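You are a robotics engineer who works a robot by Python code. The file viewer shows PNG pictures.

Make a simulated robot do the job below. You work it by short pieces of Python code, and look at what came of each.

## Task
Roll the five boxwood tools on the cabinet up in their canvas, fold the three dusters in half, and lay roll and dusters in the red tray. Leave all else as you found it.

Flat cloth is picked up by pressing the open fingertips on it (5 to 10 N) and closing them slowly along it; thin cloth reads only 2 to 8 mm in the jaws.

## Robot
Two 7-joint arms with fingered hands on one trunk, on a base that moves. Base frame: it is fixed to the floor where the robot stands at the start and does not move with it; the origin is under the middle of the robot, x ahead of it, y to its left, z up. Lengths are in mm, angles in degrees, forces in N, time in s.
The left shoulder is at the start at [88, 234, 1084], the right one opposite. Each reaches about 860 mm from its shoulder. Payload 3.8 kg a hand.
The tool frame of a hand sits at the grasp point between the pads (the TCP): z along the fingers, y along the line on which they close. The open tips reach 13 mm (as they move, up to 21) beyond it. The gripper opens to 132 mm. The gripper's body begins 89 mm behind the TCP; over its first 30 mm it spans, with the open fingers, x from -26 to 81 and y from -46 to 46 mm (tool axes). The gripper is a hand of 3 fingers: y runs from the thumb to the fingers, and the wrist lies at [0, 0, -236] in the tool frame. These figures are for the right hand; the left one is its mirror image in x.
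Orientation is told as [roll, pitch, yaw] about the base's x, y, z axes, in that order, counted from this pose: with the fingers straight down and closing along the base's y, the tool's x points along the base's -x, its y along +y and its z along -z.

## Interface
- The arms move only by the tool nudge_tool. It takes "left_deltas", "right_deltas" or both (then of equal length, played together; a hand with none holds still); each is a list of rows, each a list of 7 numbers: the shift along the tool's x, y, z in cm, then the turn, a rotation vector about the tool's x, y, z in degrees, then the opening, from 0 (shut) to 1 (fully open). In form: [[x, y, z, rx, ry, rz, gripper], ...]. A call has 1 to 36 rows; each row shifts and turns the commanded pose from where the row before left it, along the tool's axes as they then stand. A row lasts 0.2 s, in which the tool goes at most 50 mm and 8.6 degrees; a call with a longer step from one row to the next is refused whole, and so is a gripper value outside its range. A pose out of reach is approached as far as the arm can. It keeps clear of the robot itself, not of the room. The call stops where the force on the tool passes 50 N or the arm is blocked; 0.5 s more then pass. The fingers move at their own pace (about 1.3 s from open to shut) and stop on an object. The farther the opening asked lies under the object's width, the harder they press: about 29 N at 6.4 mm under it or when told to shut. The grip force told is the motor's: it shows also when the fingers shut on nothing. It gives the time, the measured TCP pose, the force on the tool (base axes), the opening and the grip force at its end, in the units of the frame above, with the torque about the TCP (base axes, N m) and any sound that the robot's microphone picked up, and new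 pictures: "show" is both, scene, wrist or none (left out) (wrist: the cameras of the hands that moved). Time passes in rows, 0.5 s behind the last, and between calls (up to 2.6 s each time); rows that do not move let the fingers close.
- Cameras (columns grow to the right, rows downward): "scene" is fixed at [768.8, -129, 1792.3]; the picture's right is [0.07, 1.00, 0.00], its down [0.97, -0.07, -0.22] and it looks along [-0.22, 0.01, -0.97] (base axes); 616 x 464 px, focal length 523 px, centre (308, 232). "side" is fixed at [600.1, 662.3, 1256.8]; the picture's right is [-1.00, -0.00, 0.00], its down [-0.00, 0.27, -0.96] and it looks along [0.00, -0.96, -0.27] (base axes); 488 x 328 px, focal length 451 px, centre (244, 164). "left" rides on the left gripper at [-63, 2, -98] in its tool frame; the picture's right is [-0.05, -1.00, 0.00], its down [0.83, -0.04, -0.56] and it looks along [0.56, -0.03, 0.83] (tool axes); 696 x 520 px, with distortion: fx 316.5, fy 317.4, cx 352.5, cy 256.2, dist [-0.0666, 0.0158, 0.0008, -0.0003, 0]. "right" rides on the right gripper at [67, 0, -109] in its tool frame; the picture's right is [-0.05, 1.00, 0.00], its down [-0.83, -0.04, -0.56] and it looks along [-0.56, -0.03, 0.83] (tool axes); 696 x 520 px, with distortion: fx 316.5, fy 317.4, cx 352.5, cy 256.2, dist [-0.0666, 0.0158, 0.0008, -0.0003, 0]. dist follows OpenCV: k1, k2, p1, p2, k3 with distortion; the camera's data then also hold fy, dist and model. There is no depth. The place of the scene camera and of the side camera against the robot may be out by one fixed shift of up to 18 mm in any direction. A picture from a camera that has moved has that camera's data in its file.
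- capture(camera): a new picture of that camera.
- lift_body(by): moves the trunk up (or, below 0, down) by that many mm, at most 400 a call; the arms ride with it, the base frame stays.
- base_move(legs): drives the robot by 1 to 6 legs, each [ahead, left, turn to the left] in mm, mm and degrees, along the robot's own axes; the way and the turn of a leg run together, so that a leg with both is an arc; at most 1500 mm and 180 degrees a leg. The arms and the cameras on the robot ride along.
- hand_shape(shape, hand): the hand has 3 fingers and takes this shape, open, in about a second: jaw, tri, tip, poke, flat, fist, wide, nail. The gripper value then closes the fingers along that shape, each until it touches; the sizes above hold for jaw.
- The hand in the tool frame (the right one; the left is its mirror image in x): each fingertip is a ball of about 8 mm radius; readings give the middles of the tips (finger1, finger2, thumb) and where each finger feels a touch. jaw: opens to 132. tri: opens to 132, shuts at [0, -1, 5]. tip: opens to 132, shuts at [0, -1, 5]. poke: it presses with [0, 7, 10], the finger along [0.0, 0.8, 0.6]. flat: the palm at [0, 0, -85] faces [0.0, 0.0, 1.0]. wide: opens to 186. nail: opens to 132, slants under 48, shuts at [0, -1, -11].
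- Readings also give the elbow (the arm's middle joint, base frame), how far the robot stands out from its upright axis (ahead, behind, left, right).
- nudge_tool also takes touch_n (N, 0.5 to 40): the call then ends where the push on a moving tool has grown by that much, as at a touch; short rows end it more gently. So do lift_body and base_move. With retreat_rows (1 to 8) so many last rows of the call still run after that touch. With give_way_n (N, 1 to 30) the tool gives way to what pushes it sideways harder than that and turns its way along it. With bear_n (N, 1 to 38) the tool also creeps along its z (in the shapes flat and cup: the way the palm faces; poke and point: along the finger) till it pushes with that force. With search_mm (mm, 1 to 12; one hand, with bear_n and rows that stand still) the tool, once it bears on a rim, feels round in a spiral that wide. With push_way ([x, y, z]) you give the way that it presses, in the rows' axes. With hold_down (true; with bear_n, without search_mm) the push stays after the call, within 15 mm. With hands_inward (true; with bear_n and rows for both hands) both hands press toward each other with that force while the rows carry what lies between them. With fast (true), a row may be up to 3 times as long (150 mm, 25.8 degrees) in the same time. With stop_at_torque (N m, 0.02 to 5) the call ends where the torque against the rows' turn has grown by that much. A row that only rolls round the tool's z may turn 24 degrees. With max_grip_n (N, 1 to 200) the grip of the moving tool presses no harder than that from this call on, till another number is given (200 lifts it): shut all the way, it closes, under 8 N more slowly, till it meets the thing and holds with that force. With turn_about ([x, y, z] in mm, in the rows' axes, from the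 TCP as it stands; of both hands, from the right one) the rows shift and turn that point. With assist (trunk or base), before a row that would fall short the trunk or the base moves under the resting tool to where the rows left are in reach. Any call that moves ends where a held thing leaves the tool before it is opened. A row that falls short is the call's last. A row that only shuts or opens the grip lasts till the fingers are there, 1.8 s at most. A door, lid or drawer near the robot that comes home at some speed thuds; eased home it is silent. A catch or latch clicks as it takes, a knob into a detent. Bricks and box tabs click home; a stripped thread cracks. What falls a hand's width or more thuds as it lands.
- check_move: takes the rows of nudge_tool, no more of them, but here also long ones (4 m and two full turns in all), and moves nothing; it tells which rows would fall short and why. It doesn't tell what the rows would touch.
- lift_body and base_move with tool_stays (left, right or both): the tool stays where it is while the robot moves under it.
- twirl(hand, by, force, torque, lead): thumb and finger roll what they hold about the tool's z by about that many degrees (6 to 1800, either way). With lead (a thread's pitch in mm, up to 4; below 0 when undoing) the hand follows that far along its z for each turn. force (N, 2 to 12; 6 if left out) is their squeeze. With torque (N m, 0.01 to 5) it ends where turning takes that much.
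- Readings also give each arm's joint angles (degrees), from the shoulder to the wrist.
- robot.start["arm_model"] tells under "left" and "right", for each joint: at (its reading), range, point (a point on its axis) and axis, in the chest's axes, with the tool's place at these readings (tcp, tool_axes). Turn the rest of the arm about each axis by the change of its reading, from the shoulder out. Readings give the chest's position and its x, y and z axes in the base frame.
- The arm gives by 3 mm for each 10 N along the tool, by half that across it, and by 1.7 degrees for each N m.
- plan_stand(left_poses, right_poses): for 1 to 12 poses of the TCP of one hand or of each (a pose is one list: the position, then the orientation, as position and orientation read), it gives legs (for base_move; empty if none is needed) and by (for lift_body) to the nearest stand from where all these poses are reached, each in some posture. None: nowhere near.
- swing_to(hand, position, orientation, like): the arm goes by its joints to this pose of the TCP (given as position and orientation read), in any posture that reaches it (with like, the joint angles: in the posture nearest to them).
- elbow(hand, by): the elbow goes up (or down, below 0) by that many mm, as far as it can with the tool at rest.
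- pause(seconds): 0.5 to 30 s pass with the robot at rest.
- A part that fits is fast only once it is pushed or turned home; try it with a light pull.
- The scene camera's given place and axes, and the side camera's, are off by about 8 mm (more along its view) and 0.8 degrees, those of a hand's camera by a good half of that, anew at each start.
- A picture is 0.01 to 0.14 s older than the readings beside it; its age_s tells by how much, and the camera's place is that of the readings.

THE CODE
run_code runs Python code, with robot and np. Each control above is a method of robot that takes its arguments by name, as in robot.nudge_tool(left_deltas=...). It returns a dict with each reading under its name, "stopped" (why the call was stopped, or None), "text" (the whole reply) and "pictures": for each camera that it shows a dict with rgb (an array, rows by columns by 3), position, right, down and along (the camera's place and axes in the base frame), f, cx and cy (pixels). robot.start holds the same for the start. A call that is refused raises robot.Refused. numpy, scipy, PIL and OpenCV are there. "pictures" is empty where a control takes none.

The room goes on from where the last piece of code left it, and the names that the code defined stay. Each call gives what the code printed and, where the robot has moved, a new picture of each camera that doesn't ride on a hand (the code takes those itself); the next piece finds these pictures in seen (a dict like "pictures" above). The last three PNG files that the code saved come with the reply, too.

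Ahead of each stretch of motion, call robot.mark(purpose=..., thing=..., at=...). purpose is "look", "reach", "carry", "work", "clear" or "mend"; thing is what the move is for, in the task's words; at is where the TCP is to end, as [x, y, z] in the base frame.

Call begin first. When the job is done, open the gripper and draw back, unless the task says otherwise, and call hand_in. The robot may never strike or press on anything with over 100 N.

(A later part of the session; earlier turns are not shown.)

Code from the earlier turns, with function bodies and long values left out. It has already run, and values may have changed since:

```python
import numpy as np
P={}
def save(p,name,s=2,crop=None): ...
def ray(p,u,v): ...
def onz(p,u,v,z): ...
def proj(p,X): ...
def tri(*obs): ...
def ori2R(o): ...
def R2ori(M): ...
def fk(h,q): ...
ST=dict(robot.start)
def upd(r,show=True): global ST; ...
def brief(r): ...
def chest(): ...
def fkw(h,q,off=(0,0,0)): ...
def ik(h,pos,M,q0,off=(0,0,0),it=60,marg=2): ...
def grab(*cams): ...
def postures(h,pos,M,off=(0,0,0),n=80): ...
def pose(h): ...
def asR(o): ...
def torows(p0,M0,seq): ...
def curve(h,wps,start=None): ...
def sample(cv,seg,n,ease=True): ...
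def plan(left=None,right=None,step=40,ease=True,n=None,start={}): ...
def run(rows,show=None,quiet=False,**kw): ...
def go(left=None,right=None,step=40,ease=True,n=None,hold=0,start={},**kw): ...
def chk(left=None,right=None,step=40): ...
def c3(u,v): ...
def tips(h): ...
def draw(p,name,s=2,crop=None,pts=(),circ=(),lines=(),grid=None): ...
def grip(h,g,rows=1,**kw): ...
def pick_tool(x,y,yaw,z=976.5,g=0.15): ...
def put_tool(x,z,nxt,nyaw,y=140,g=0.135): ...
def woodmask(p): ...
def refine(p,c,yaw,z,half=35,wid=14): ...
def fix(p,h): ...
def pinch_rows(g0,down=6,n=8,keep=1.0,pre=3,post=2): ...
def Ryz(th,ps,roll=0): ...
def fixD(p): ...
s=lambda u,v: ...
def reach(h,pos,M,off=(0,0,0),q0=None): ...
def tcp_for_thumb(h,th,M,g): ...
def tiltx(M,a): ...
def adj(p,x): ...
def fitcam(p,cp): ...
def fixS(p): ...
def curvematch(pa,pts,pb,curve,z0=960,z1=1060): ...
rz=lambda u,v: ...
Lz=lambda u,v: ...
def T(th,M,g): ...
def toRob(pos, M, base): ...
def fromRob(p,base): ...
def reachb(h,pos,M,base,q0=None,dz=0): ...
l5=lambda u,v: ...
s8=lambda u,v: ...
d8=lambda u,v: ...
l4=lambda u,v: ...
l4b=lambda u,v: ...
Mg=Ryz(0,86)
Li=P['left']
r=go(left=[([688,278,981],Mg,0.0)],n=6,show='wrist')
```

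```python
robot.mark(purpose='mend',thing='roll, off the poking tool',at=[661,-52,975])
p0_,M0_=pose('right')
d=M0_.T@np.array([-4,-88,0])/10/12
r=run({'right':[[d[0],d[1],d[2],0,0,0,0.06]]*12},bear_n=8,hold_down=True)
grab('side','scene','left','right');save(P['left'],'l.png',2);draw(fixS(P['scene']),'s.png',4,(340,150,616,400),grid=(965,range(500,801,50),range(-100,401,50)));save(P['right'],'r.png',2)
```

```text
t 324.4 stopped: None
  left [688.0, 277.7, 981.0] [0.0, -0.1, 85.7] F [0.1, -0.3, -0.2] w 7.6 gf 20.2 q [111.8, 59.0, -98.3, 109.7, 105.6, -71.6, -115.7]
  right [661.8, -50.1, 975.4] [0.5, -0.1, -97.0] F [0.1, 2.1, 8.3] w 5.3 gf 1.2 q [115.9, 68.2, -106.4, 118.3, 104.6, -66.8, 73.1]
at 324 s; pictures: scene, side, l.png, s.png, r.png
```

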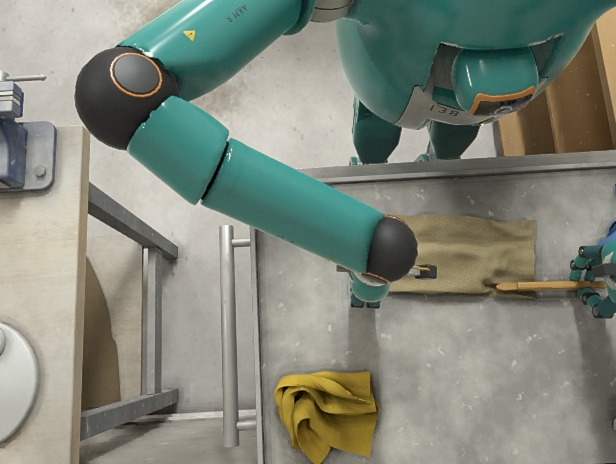

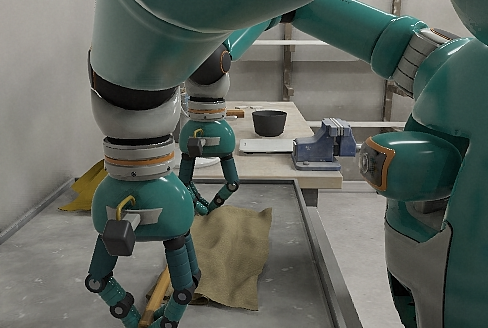

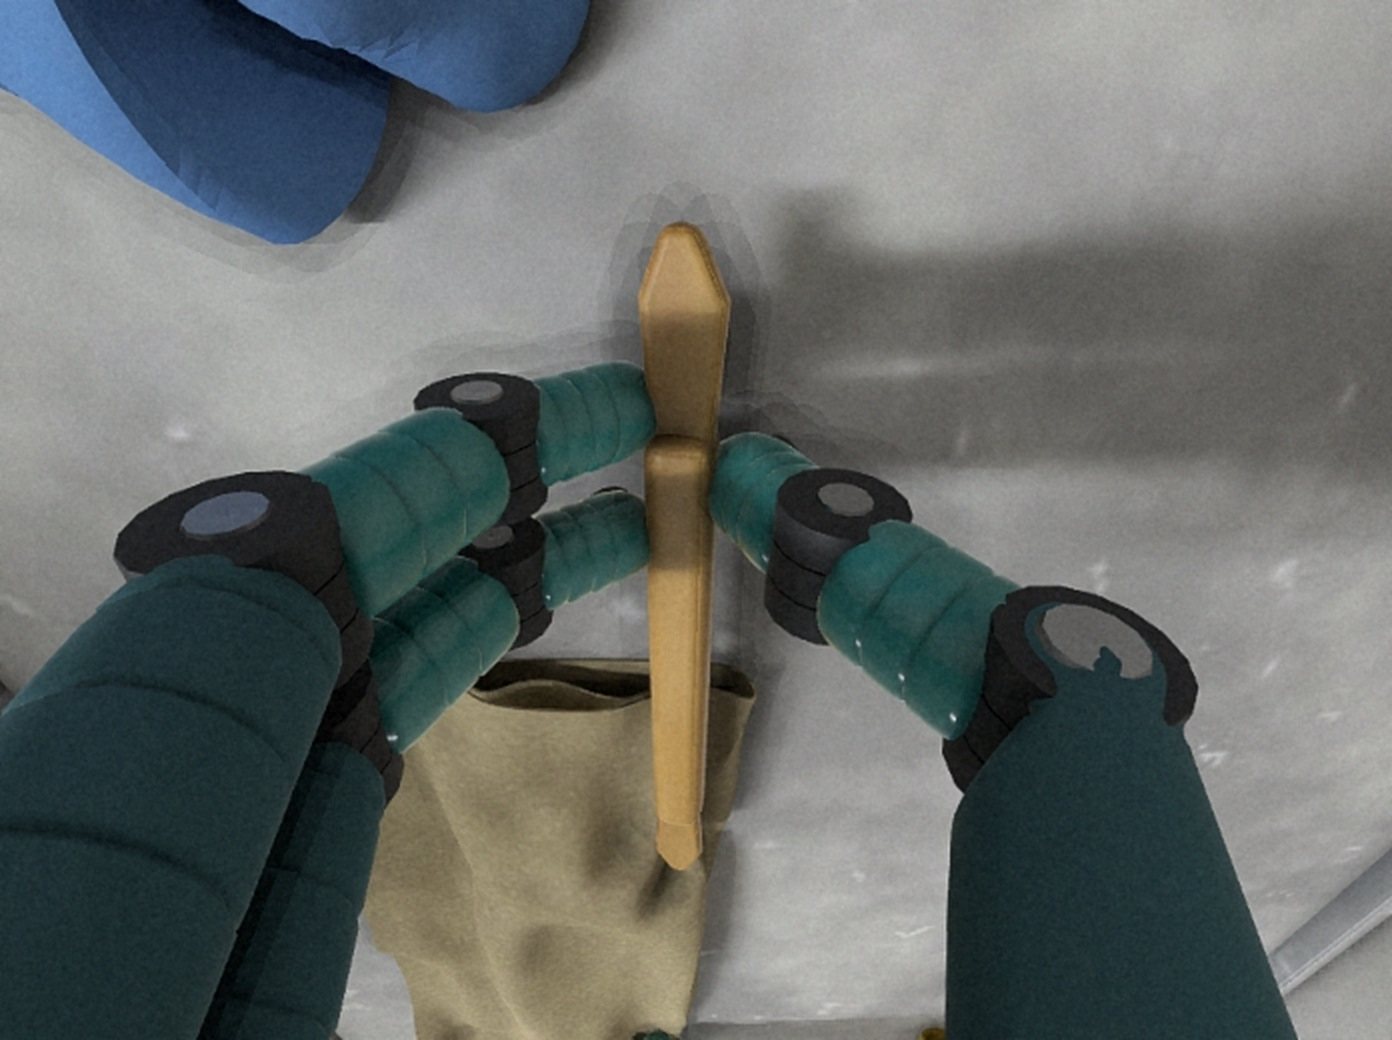

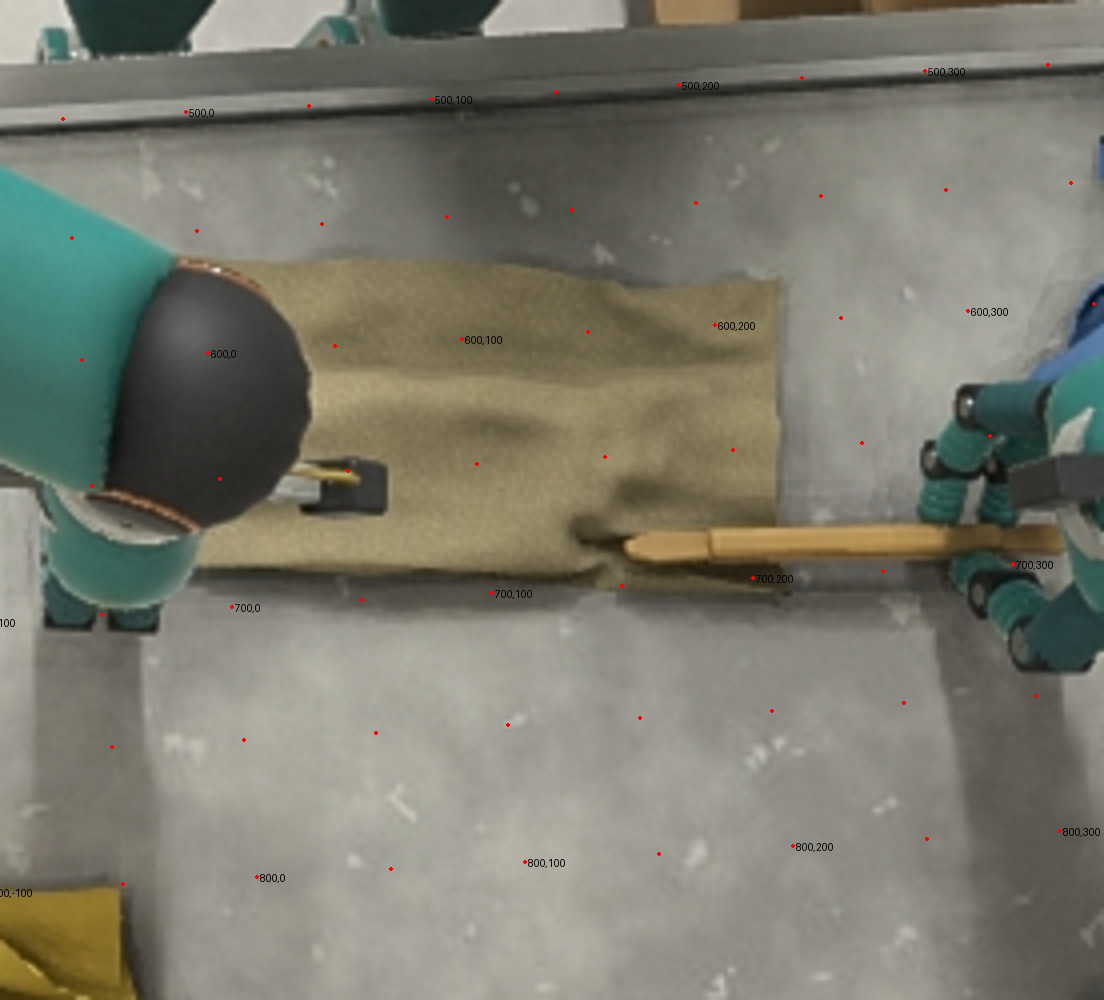

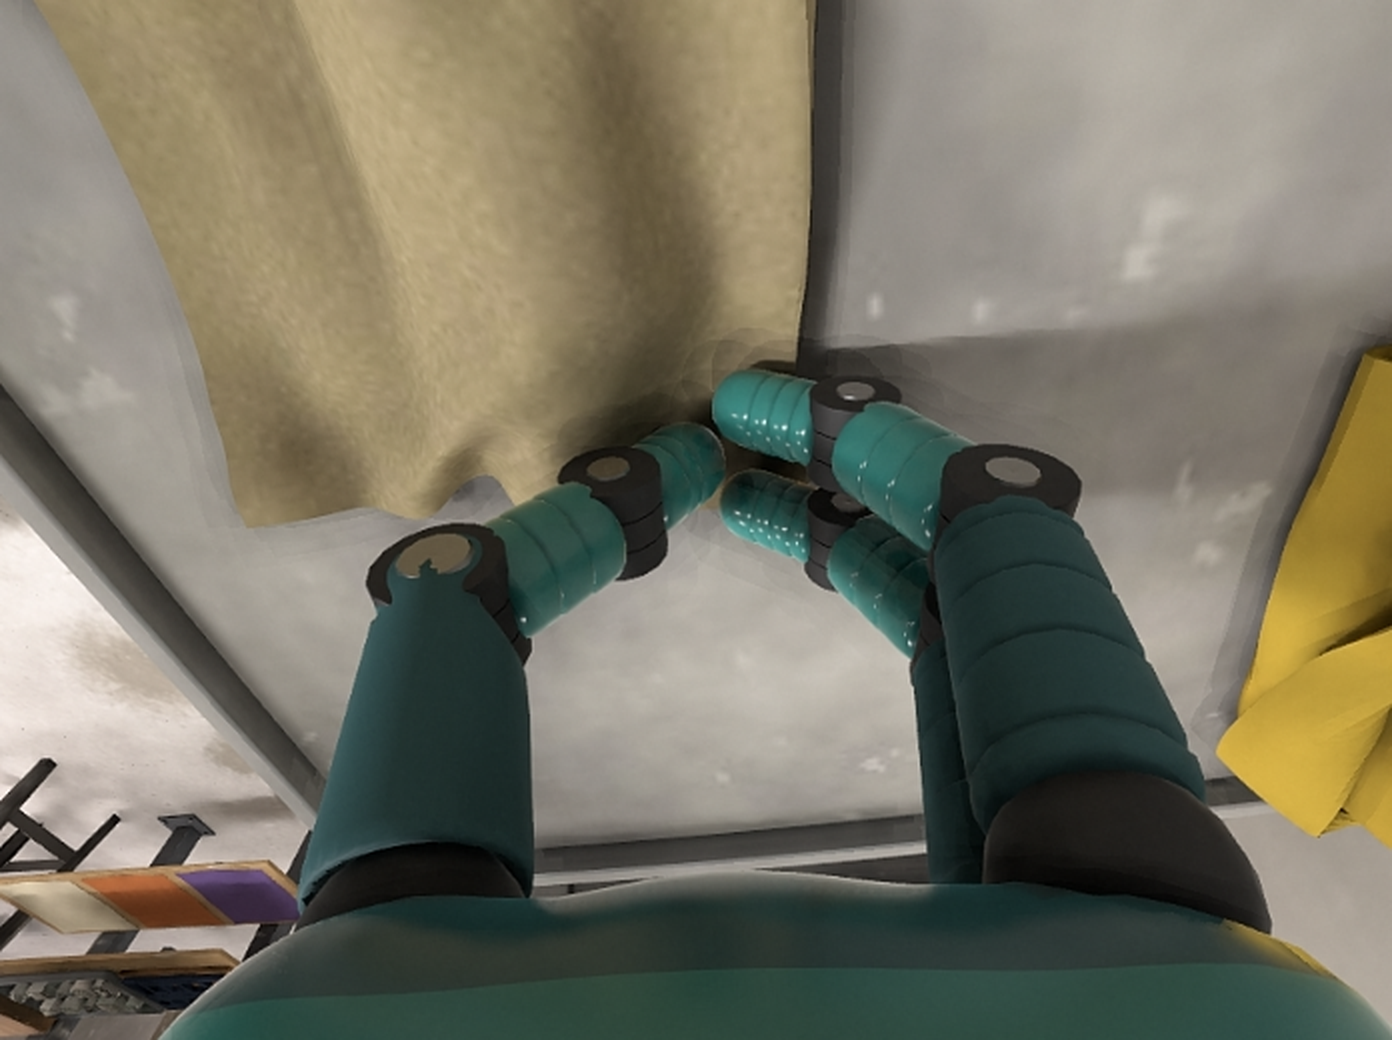

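```python
robot.mark(purpose='mend',thing='roll, open end to the tool',at=[659,-132,975])
p0_,M0_=pose('right')
d=M0_.T@np.array([-3,-84,0])/10/8
r=run({'right':[[d[0],d[1],d[2],0,0,0,0.06]]*8+[[0,0,0,0,0,0,0.06]]},bear_n=8,hold_down=True)
grab('side','scene','left','right');Lj,Sj,Dj=P['left'],P['scene'],P['side']
save(P['left'],'l.png',6,(220,350,440,520));draw(fixS(P['scene']),'s.png',5,(320,195,560,315),grid=(965,range(500,801,25),range(-150,401,25)));save(P['side'],'d.png',8,(140,190,290,328))
```

```text
t 326.4 stopped: None
  left [688.6, 277.9, 981.2] [0.0, -0.1, 85.7] F [0.0, -0.2, -0.1] w 7.6 gf 19.8 q [111.8, 59.0, -98.2, 109.6, 105.6, -71.6, -115.9]
  right [658.7, -134.7, 975.2] [0.6, -0.2, -97.0] F [0.3, 2.0, 8.7] w 5.3 gf 0.2 q [113.2, 81.6, -107.4, 119.3, 102.9, -69.2, 61.1]
at 326 s; pictures: scene, side, l.png, s.png, d.png
```

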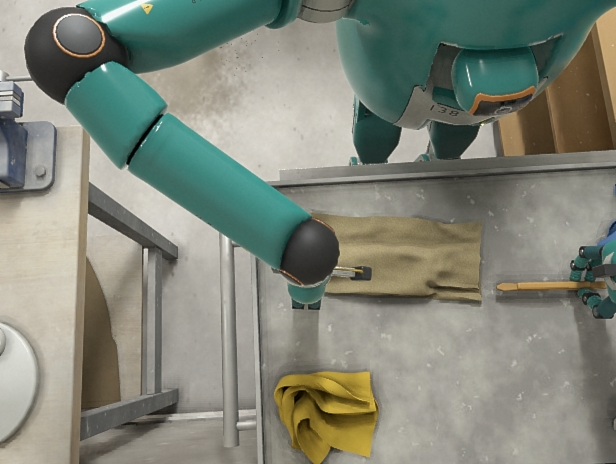

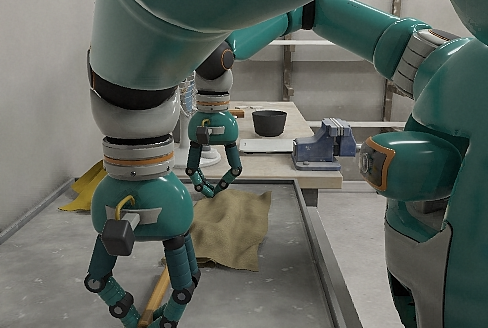

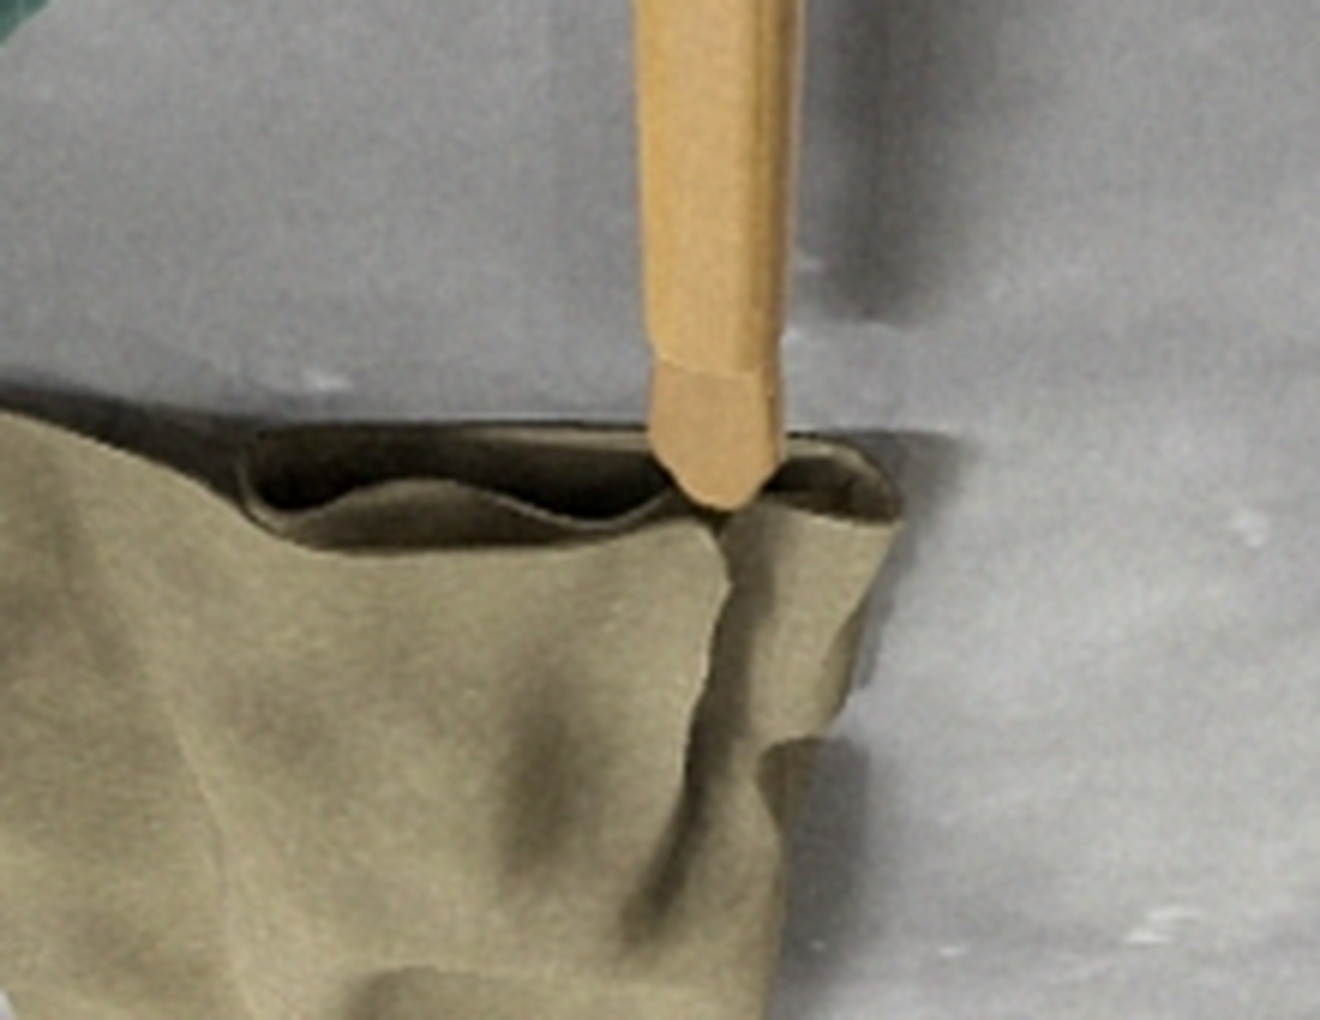

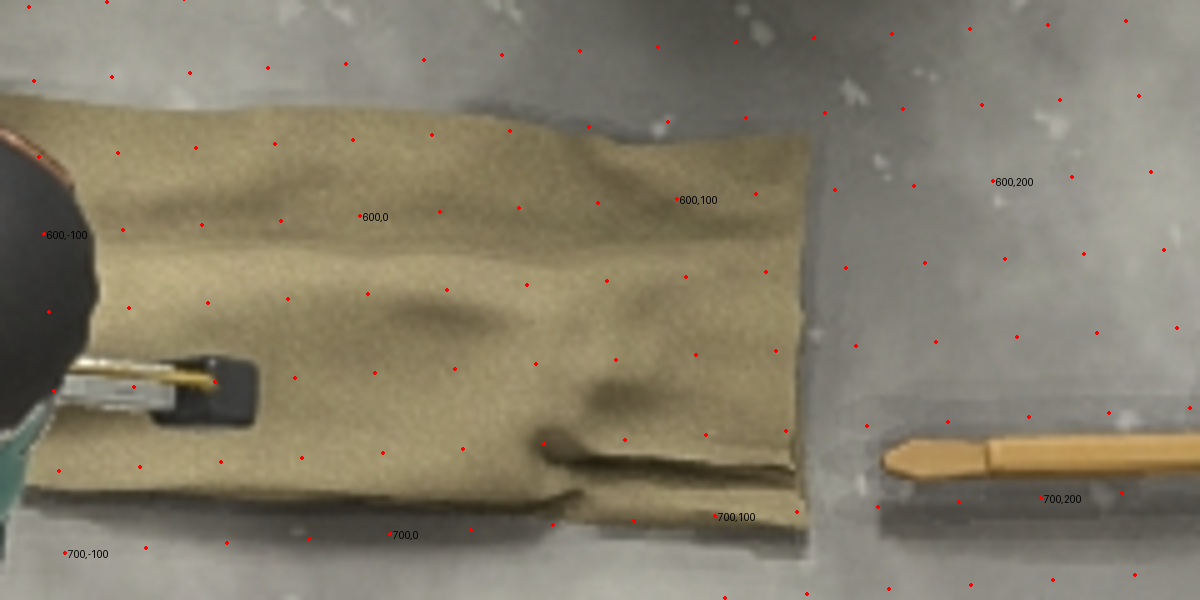

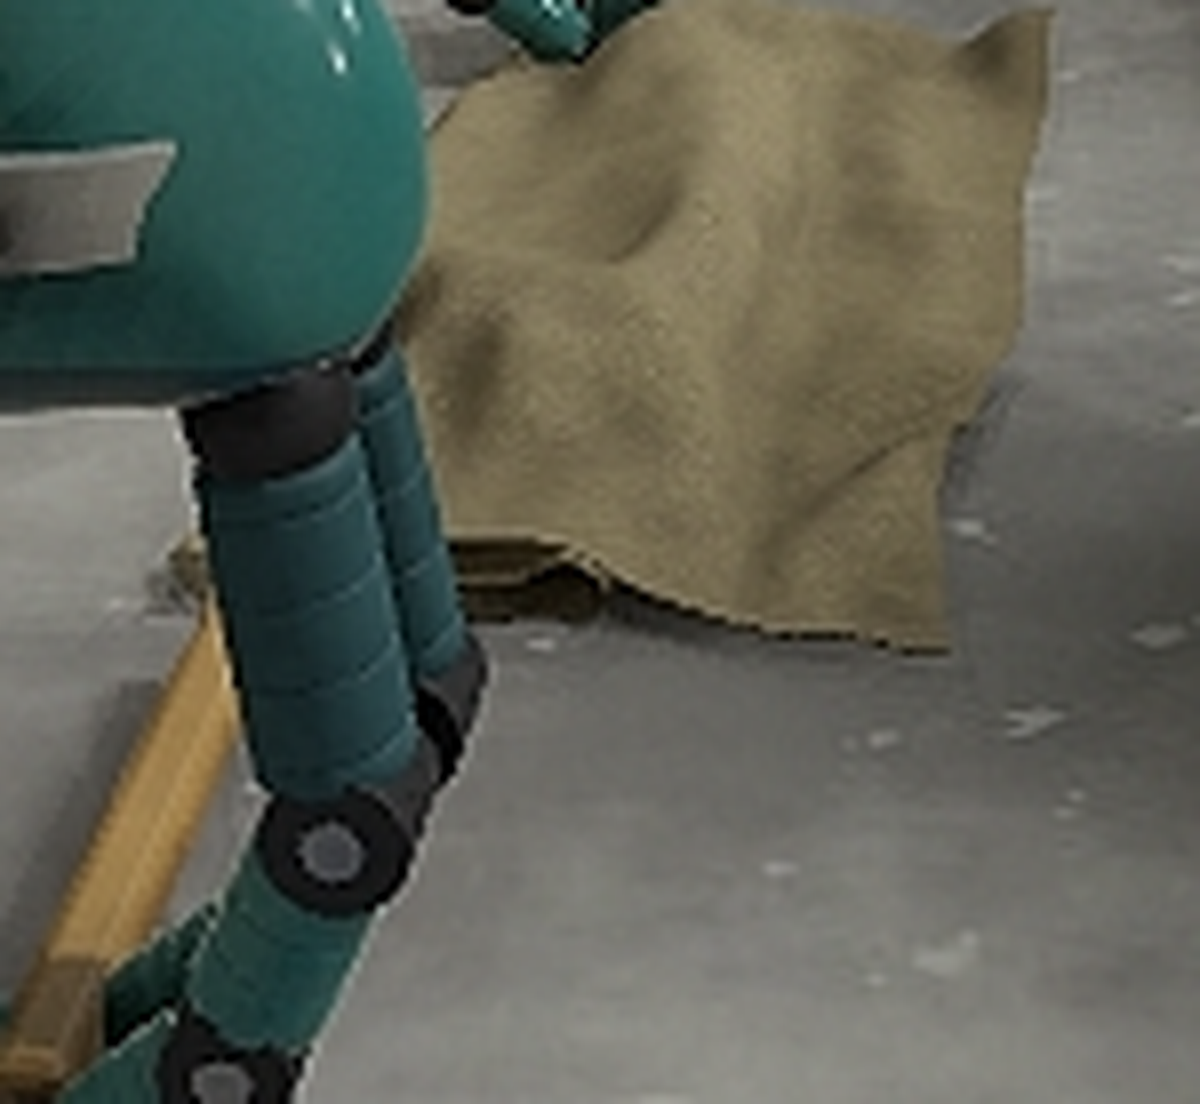

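```python
Lf,Sf,Df=fix(Lj,'left'),fixS(Sj),fixD(Dj)
l6=lambda u,v:(220+u/6-.5,350+v/6-.5);s5=lambda u,v:(320+u/5-.5,195+v/5-.5)
def ony(p,u,v,y):
    d=ray(p,u,v);d=d[1] if isinstance(d,tuple) else d
    return np.array(p['position'])+d*(y-p['position'][1])/d[1]
print('tip',tri((Lf,*l6(718,505)),(Sf,*s5(884,461))))
print('shoulder top',tri((Lf,*l6(703,367)),(Sf,*s5(988,455))))
print('rear tip',onz(Lf,681/2,228/2,978))
print('far corner',tri((Lf,*l6(897,515)),(Sf,*s5(806,524))))
for nm_,uv in [('bottom 672',(610,428)),('flap high',(610,525)),('outer',(590,548)),('flap low',(430,482)),('pleat',(760,505)),('near fold',(245,470))]:
    print(nm_,ony(Lf,*l6(*uv),131).round(1),ony(Lf,*l6(*uv),128).round(1))
print(onz(Lf,*l6(610,428),960))
print(pose('left'))
```

```text
tip (array([685.9, 149.7, 976.6]), [1.4, 1.4])
shoulder top (array([686.1, 180. , 980. ]), [1.4, 1.4])
rear tip [692.56676966 318.86543406 978.        ]
far corner (array([703.2, 126.8, 966.5]), [0.8, 0.8])
bottom 672 [671.3 131.  958.8] [670.9 128.  957.1]
flap high [672.  131.  969.4] [671.7 128.  967.9]
outer [670.1 131.  971.7] [669.7 128.  970.3]
flap low [652.3 131.  964.6] [651.7 128.  963.1]
pleat [687.8 131.  967.4] [687.7 128.  965.9]
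near fold [631.9 131.  963.3] [631.  128.  961.8]
[671.52714356 133.25718951 960.        ]
(array([688.6, 277.9, 981.2]), array([[-7.49786126e-02, -9.97185134e-01,  1.30862499e-04],
       [-9.97183615e-01,  7.49787268e-02,  1.74041550e-03],
       [-1.74532837e-03, -1.08420217e-19, -9.99998477e-01]]))
at 326 s; pictures: none, as the robot has not moved
```

```python
p0_,M0_=pose('left');tipL=M0_.T@(np.array([686,149.7,975.3])-p0_);print(tipL)
def rodpose(tip,nose=0,yaw=85.7):
    M=Ryz(0,yaw,-nose);return (np.array(tip,float)-M@tipL,M,0.0)
robot.mark(purpose='mend',thing='tool, back into the roll',at=list(rodpose([672,110,965],-2.3)[0]))
r=go(left=[rodpose([676,147,968],-1.5),rodpose([672,139,964.8],-2.3)],step=8,hold=1,show='wrist')
save(P['left'],'l0.png',6,(220,350,440,520))
r=go(left=[rodpose([672,112,965.3],-2.0)],step=6,show='wrist')
save(P['left'],'l.png',6,(220,350,440,520));grab('scene');draw(fixS(P['scene']),'s.png',5,(320,195,560,315),grid=(965,range(500,801,25),range(-150,401,25)))
```

```text
[128.04418124  -7.01959143   5.6765295 ]
t 327.9 stopped: None
  left [674.4, 266.8, 976.2] [0.2, -2.3, 85.7] F [-0.2, -0.1, -0.2] w 7.6 gf 20.1 q [113.2, 56.3, -99.6, 111.5, 104.9, -71.6, -111.5]
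  right [659.0, -135.5, 975.3] [0.5, -0.2, -97.0] F [0.2, 1.4, 8.1] w 5.3 gf 0.7 q [113.1, 81.5, -107.5, 119.1, 102.9, -69.2, 61.0]
t 329.6 stopped: None
  left [674.6, 239.6, 975.2] [0.2, -1.8, 85.8] F [-0.2, -0.4, -0.2] w 7.6 gf 19.8 q [113.0, 52.2, -98.3, 109.4, 105.3, -71.6, -109.2]
  right [658.9, -135.4, 975.3] [0.6, -0.3, -97.0] F [0.8, 0.5, 9.0] w 5.3 gf 0.7 q [113.1, 81.5, -107.5, 119.2, 102.8, -69.2, 61.1]
at 330 s; pictures: scene, side, l0.png, l.png, s.png
```

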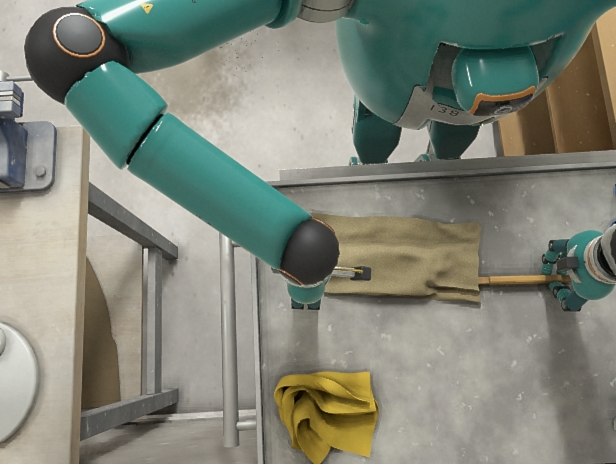

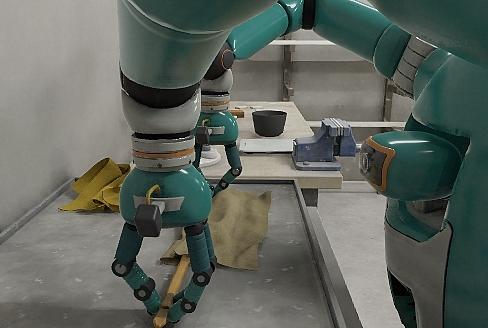

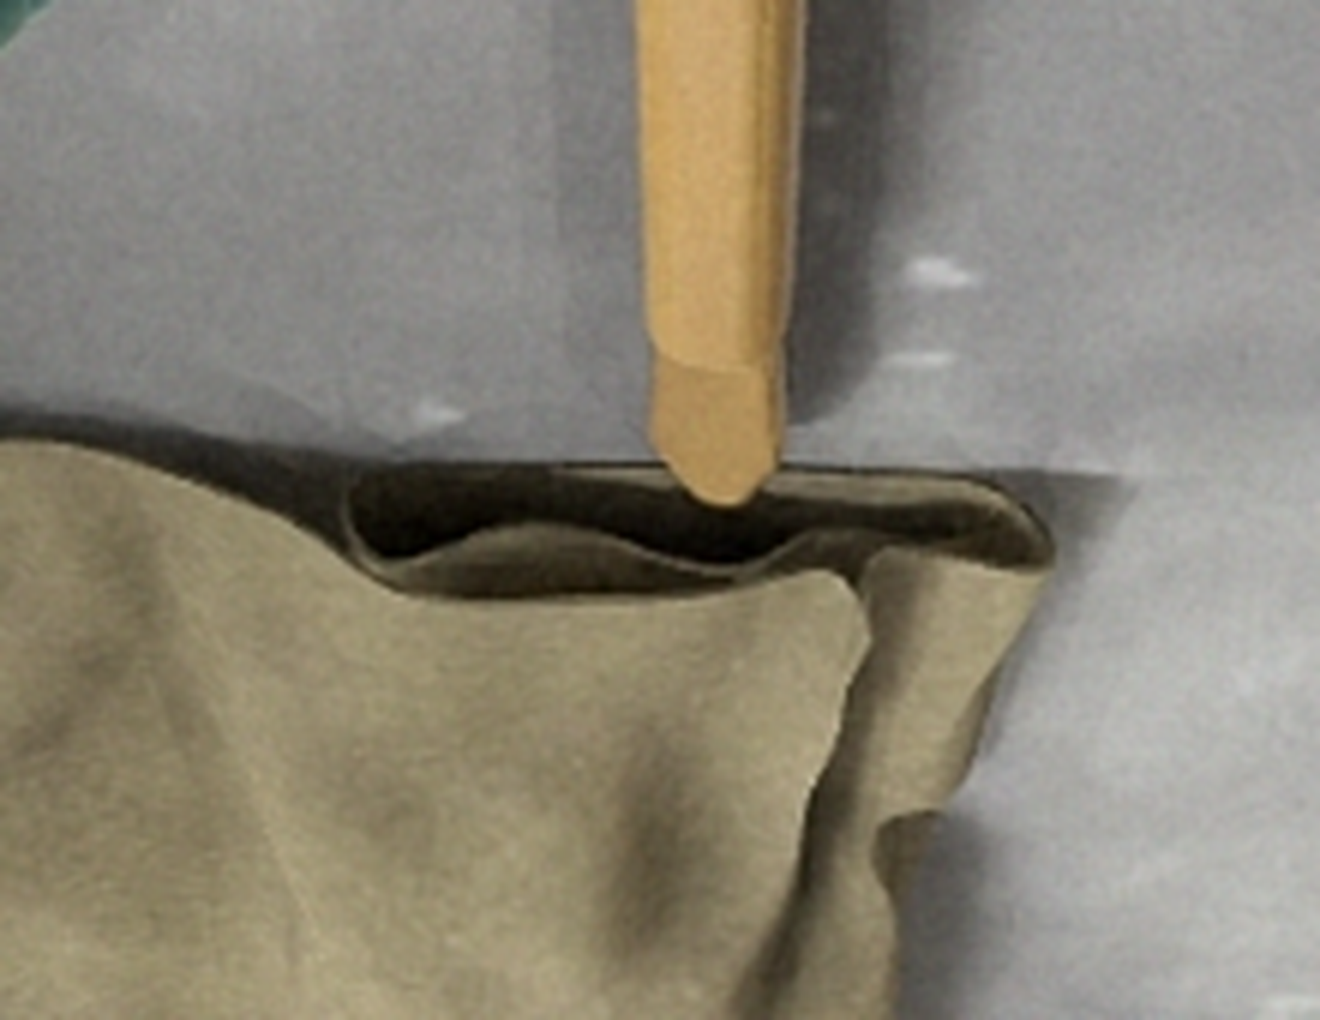

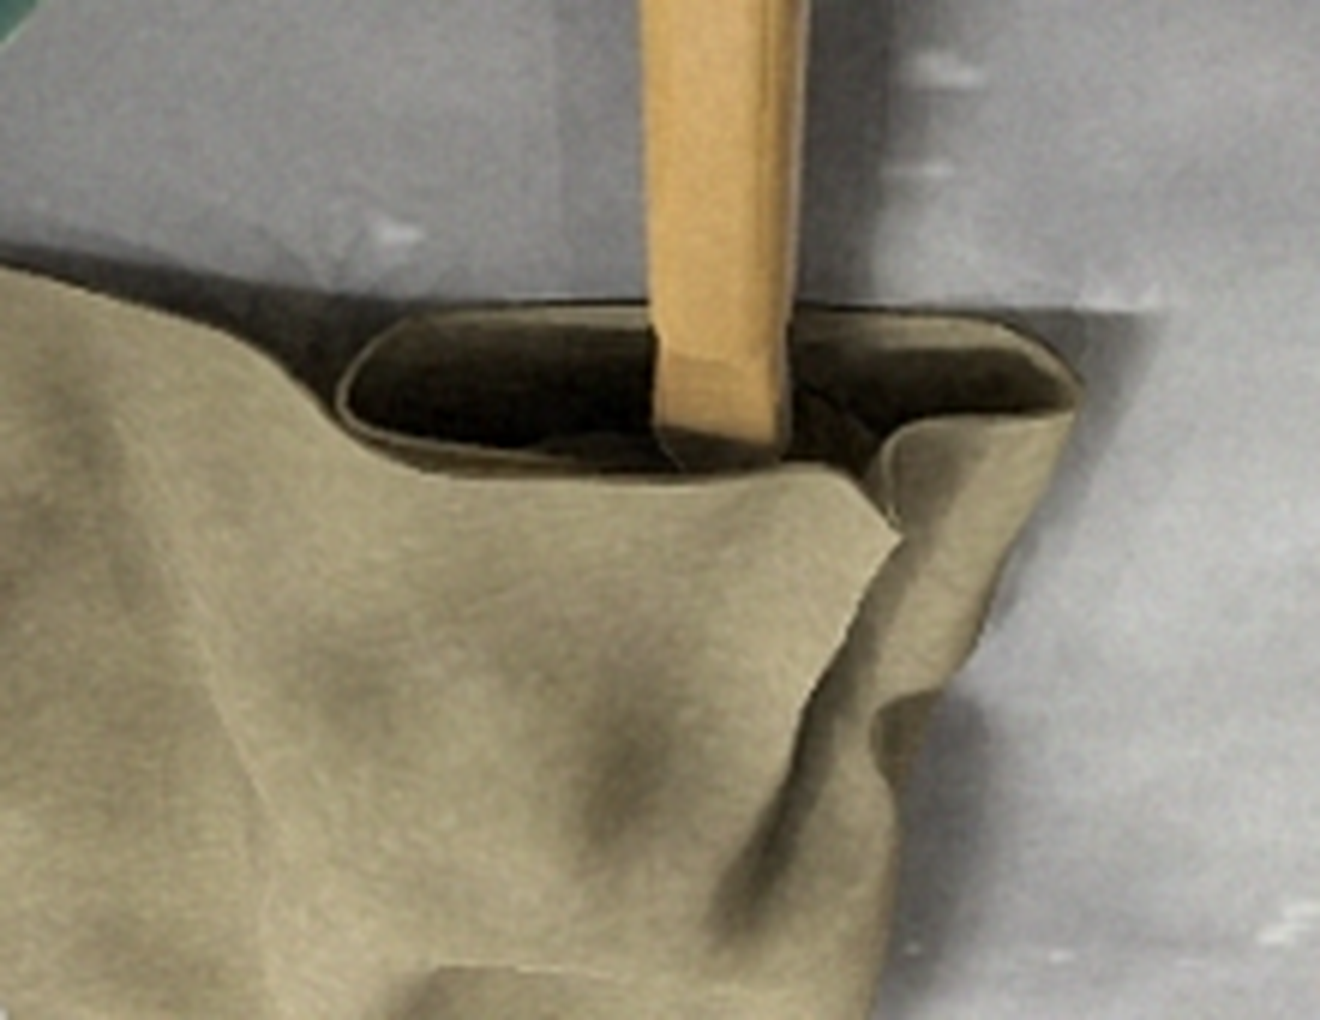

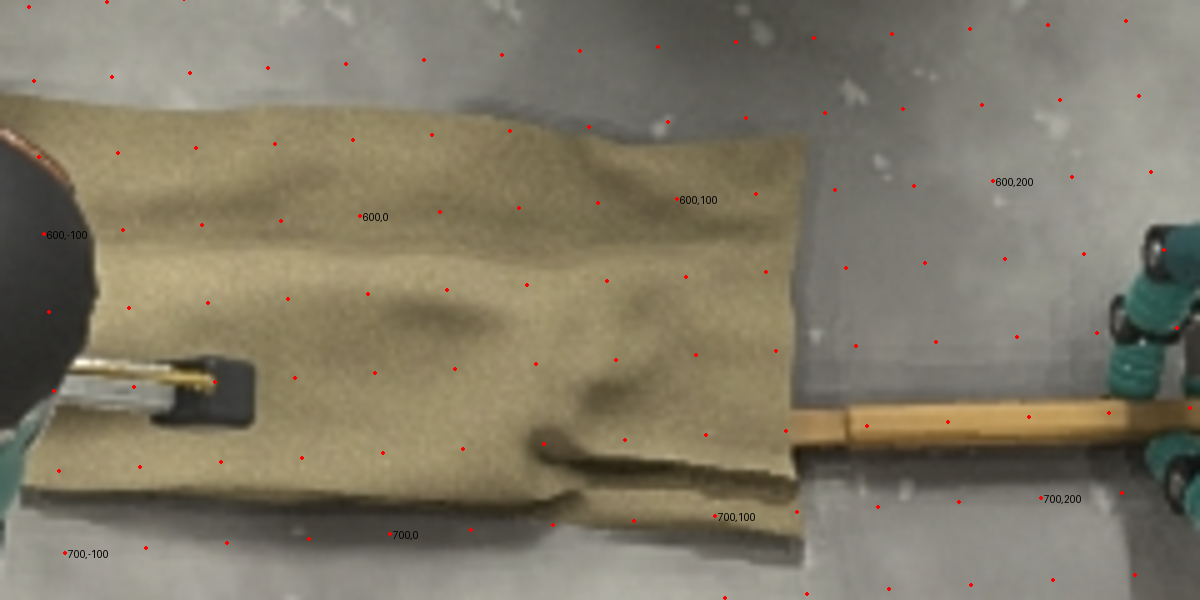

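```python
robot.mark(purpose='mend',thing='tool, back into the roll',at=list(rodpose([672,130,963],-7)[0]))
r=go(left=[rodpose([672,131,965.5],-4),rodpose([672,131,962.5],-7)],step=7,hold=2,show='wrist')
save(P['left'],'l.png',6,(220,350,440,520));grab('side');save(P['side'],'d.png',8,(140,190,290,328))
```

```text
t 331.4 stopped: None
  left [675.0, 257.7, 983.9] [0.6, -7.0, 85.6] F [-0.3, -0.3, -0.4] w 7.6 gf 20.2 q [114.7, 51.9, -99.1, 109.1, 105.4, -76.4, -109.2]
  right [658.9, -135.4, 975.3] [0.5, -0.3, -97.0] F [0.7, 0.6, 6.7] w 5.3 gf 0.3 q [113.1, 81.5, -107.4, 119.2, 102.8, -69.3, 61.1]
at 331 s; pictures: scene, side, l.png, d.png
```

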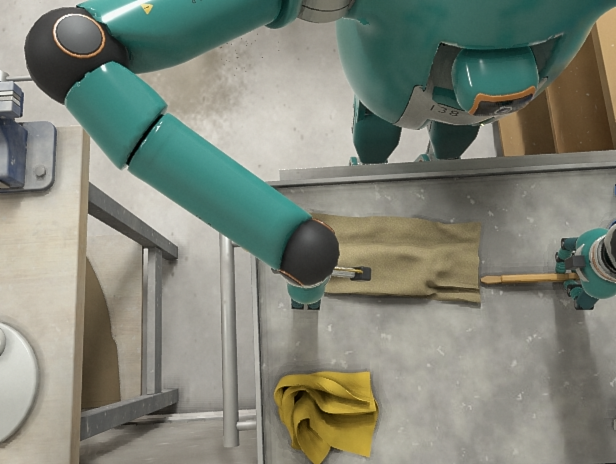

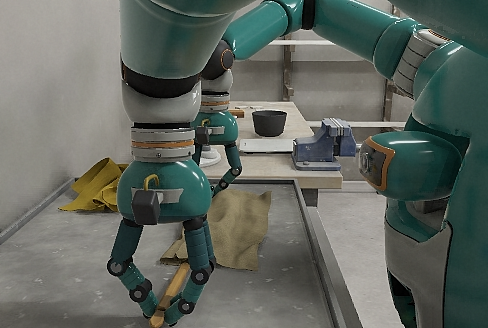

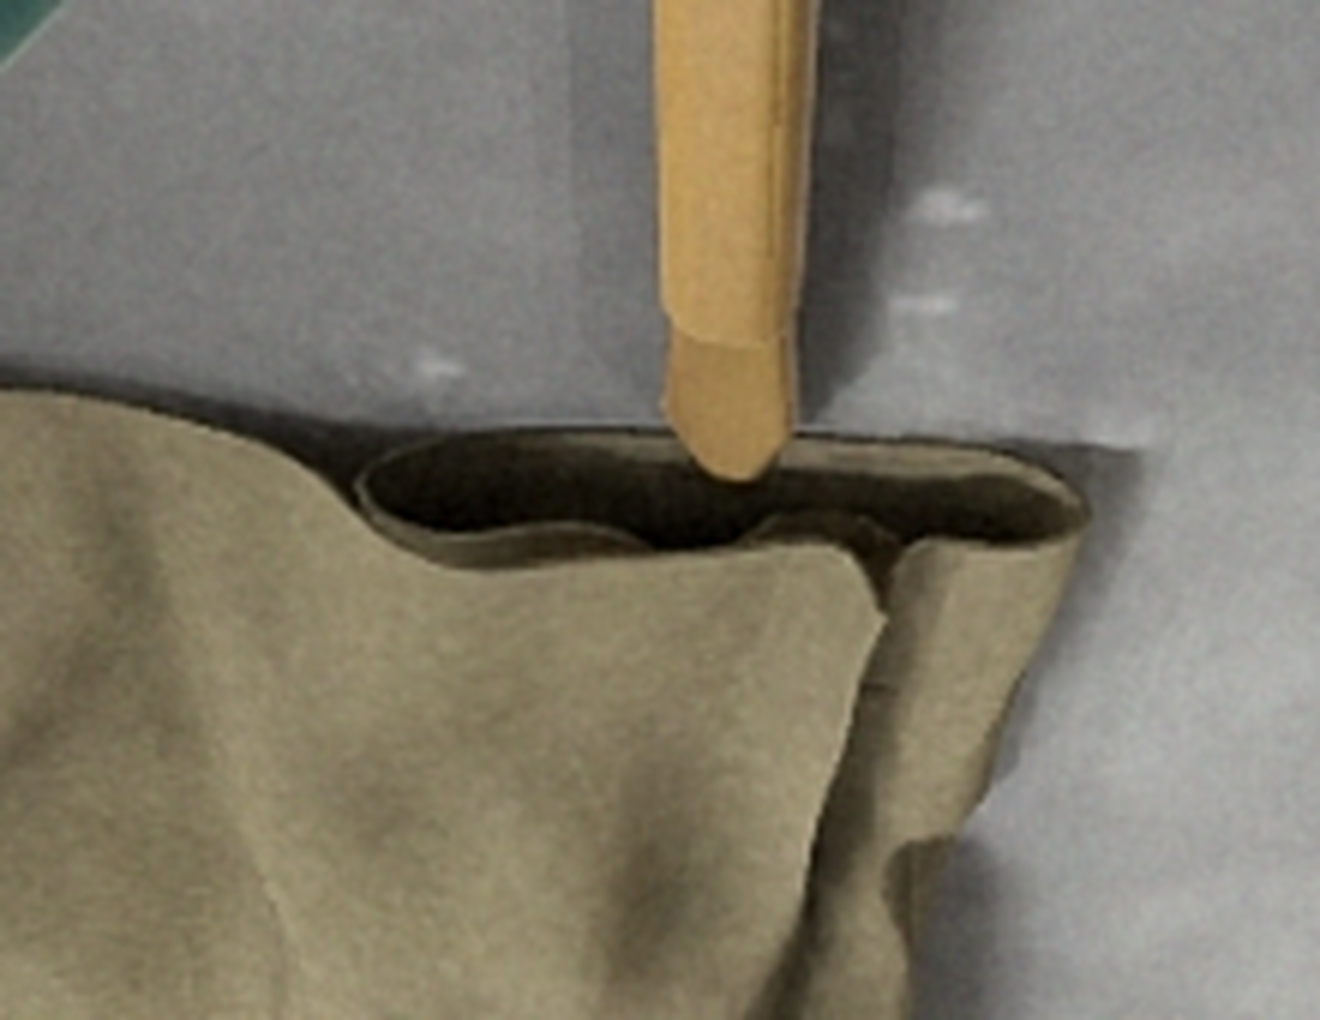

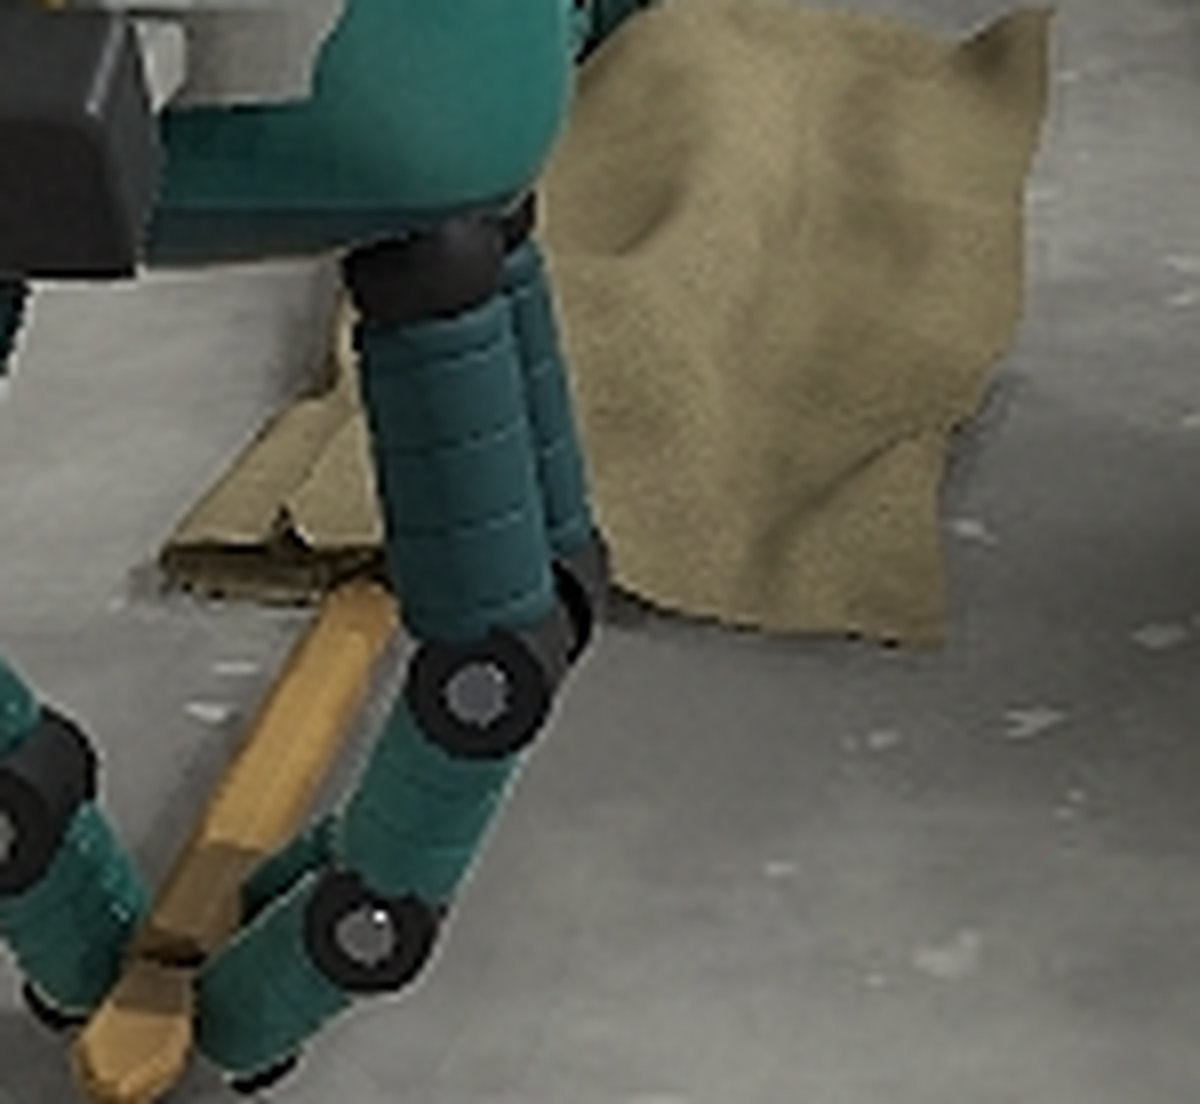

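```python
robot.mark(purpose='mend',thing='tool, back into the roll',at=list(rodpose([671,110,963],-6)[0]))
r=go(left=[rodpose([671,110,963.3],-6)],step=6,show='wrist')
save(P['left'],'l.png',6,(220,350,440,520));grab('side','scene');save(P['side'],'d.png',8,(140,190,290,328));draw(fixS(P['scene']),'s.png',8,(420,215,560,315),grid=(965,range(500,801,25),range(-150,401,25)))
```

```text
t 332.8 stopped: None
  left [673.2, 236.4, 982.2] [0.6, -6.0, 85.6] F [-0.3, 0.0, -0.1] w 7.6 gf 20.1 q [114.6, 48.9, -98.8, 107.6, 106.1, -75.3, -107.9]
  right [658.8, -135.4, 975.3] [0.5, -0.3, -97.0] F [0.8, 0.8, 6.7] w 5.3 gf 0.1 q [112.6, 81.2, -107.5, 119.0, 102.8, -69.1, 61.0]
at 333 s; pictures: scene, side, l.png, d.png, s.png
```

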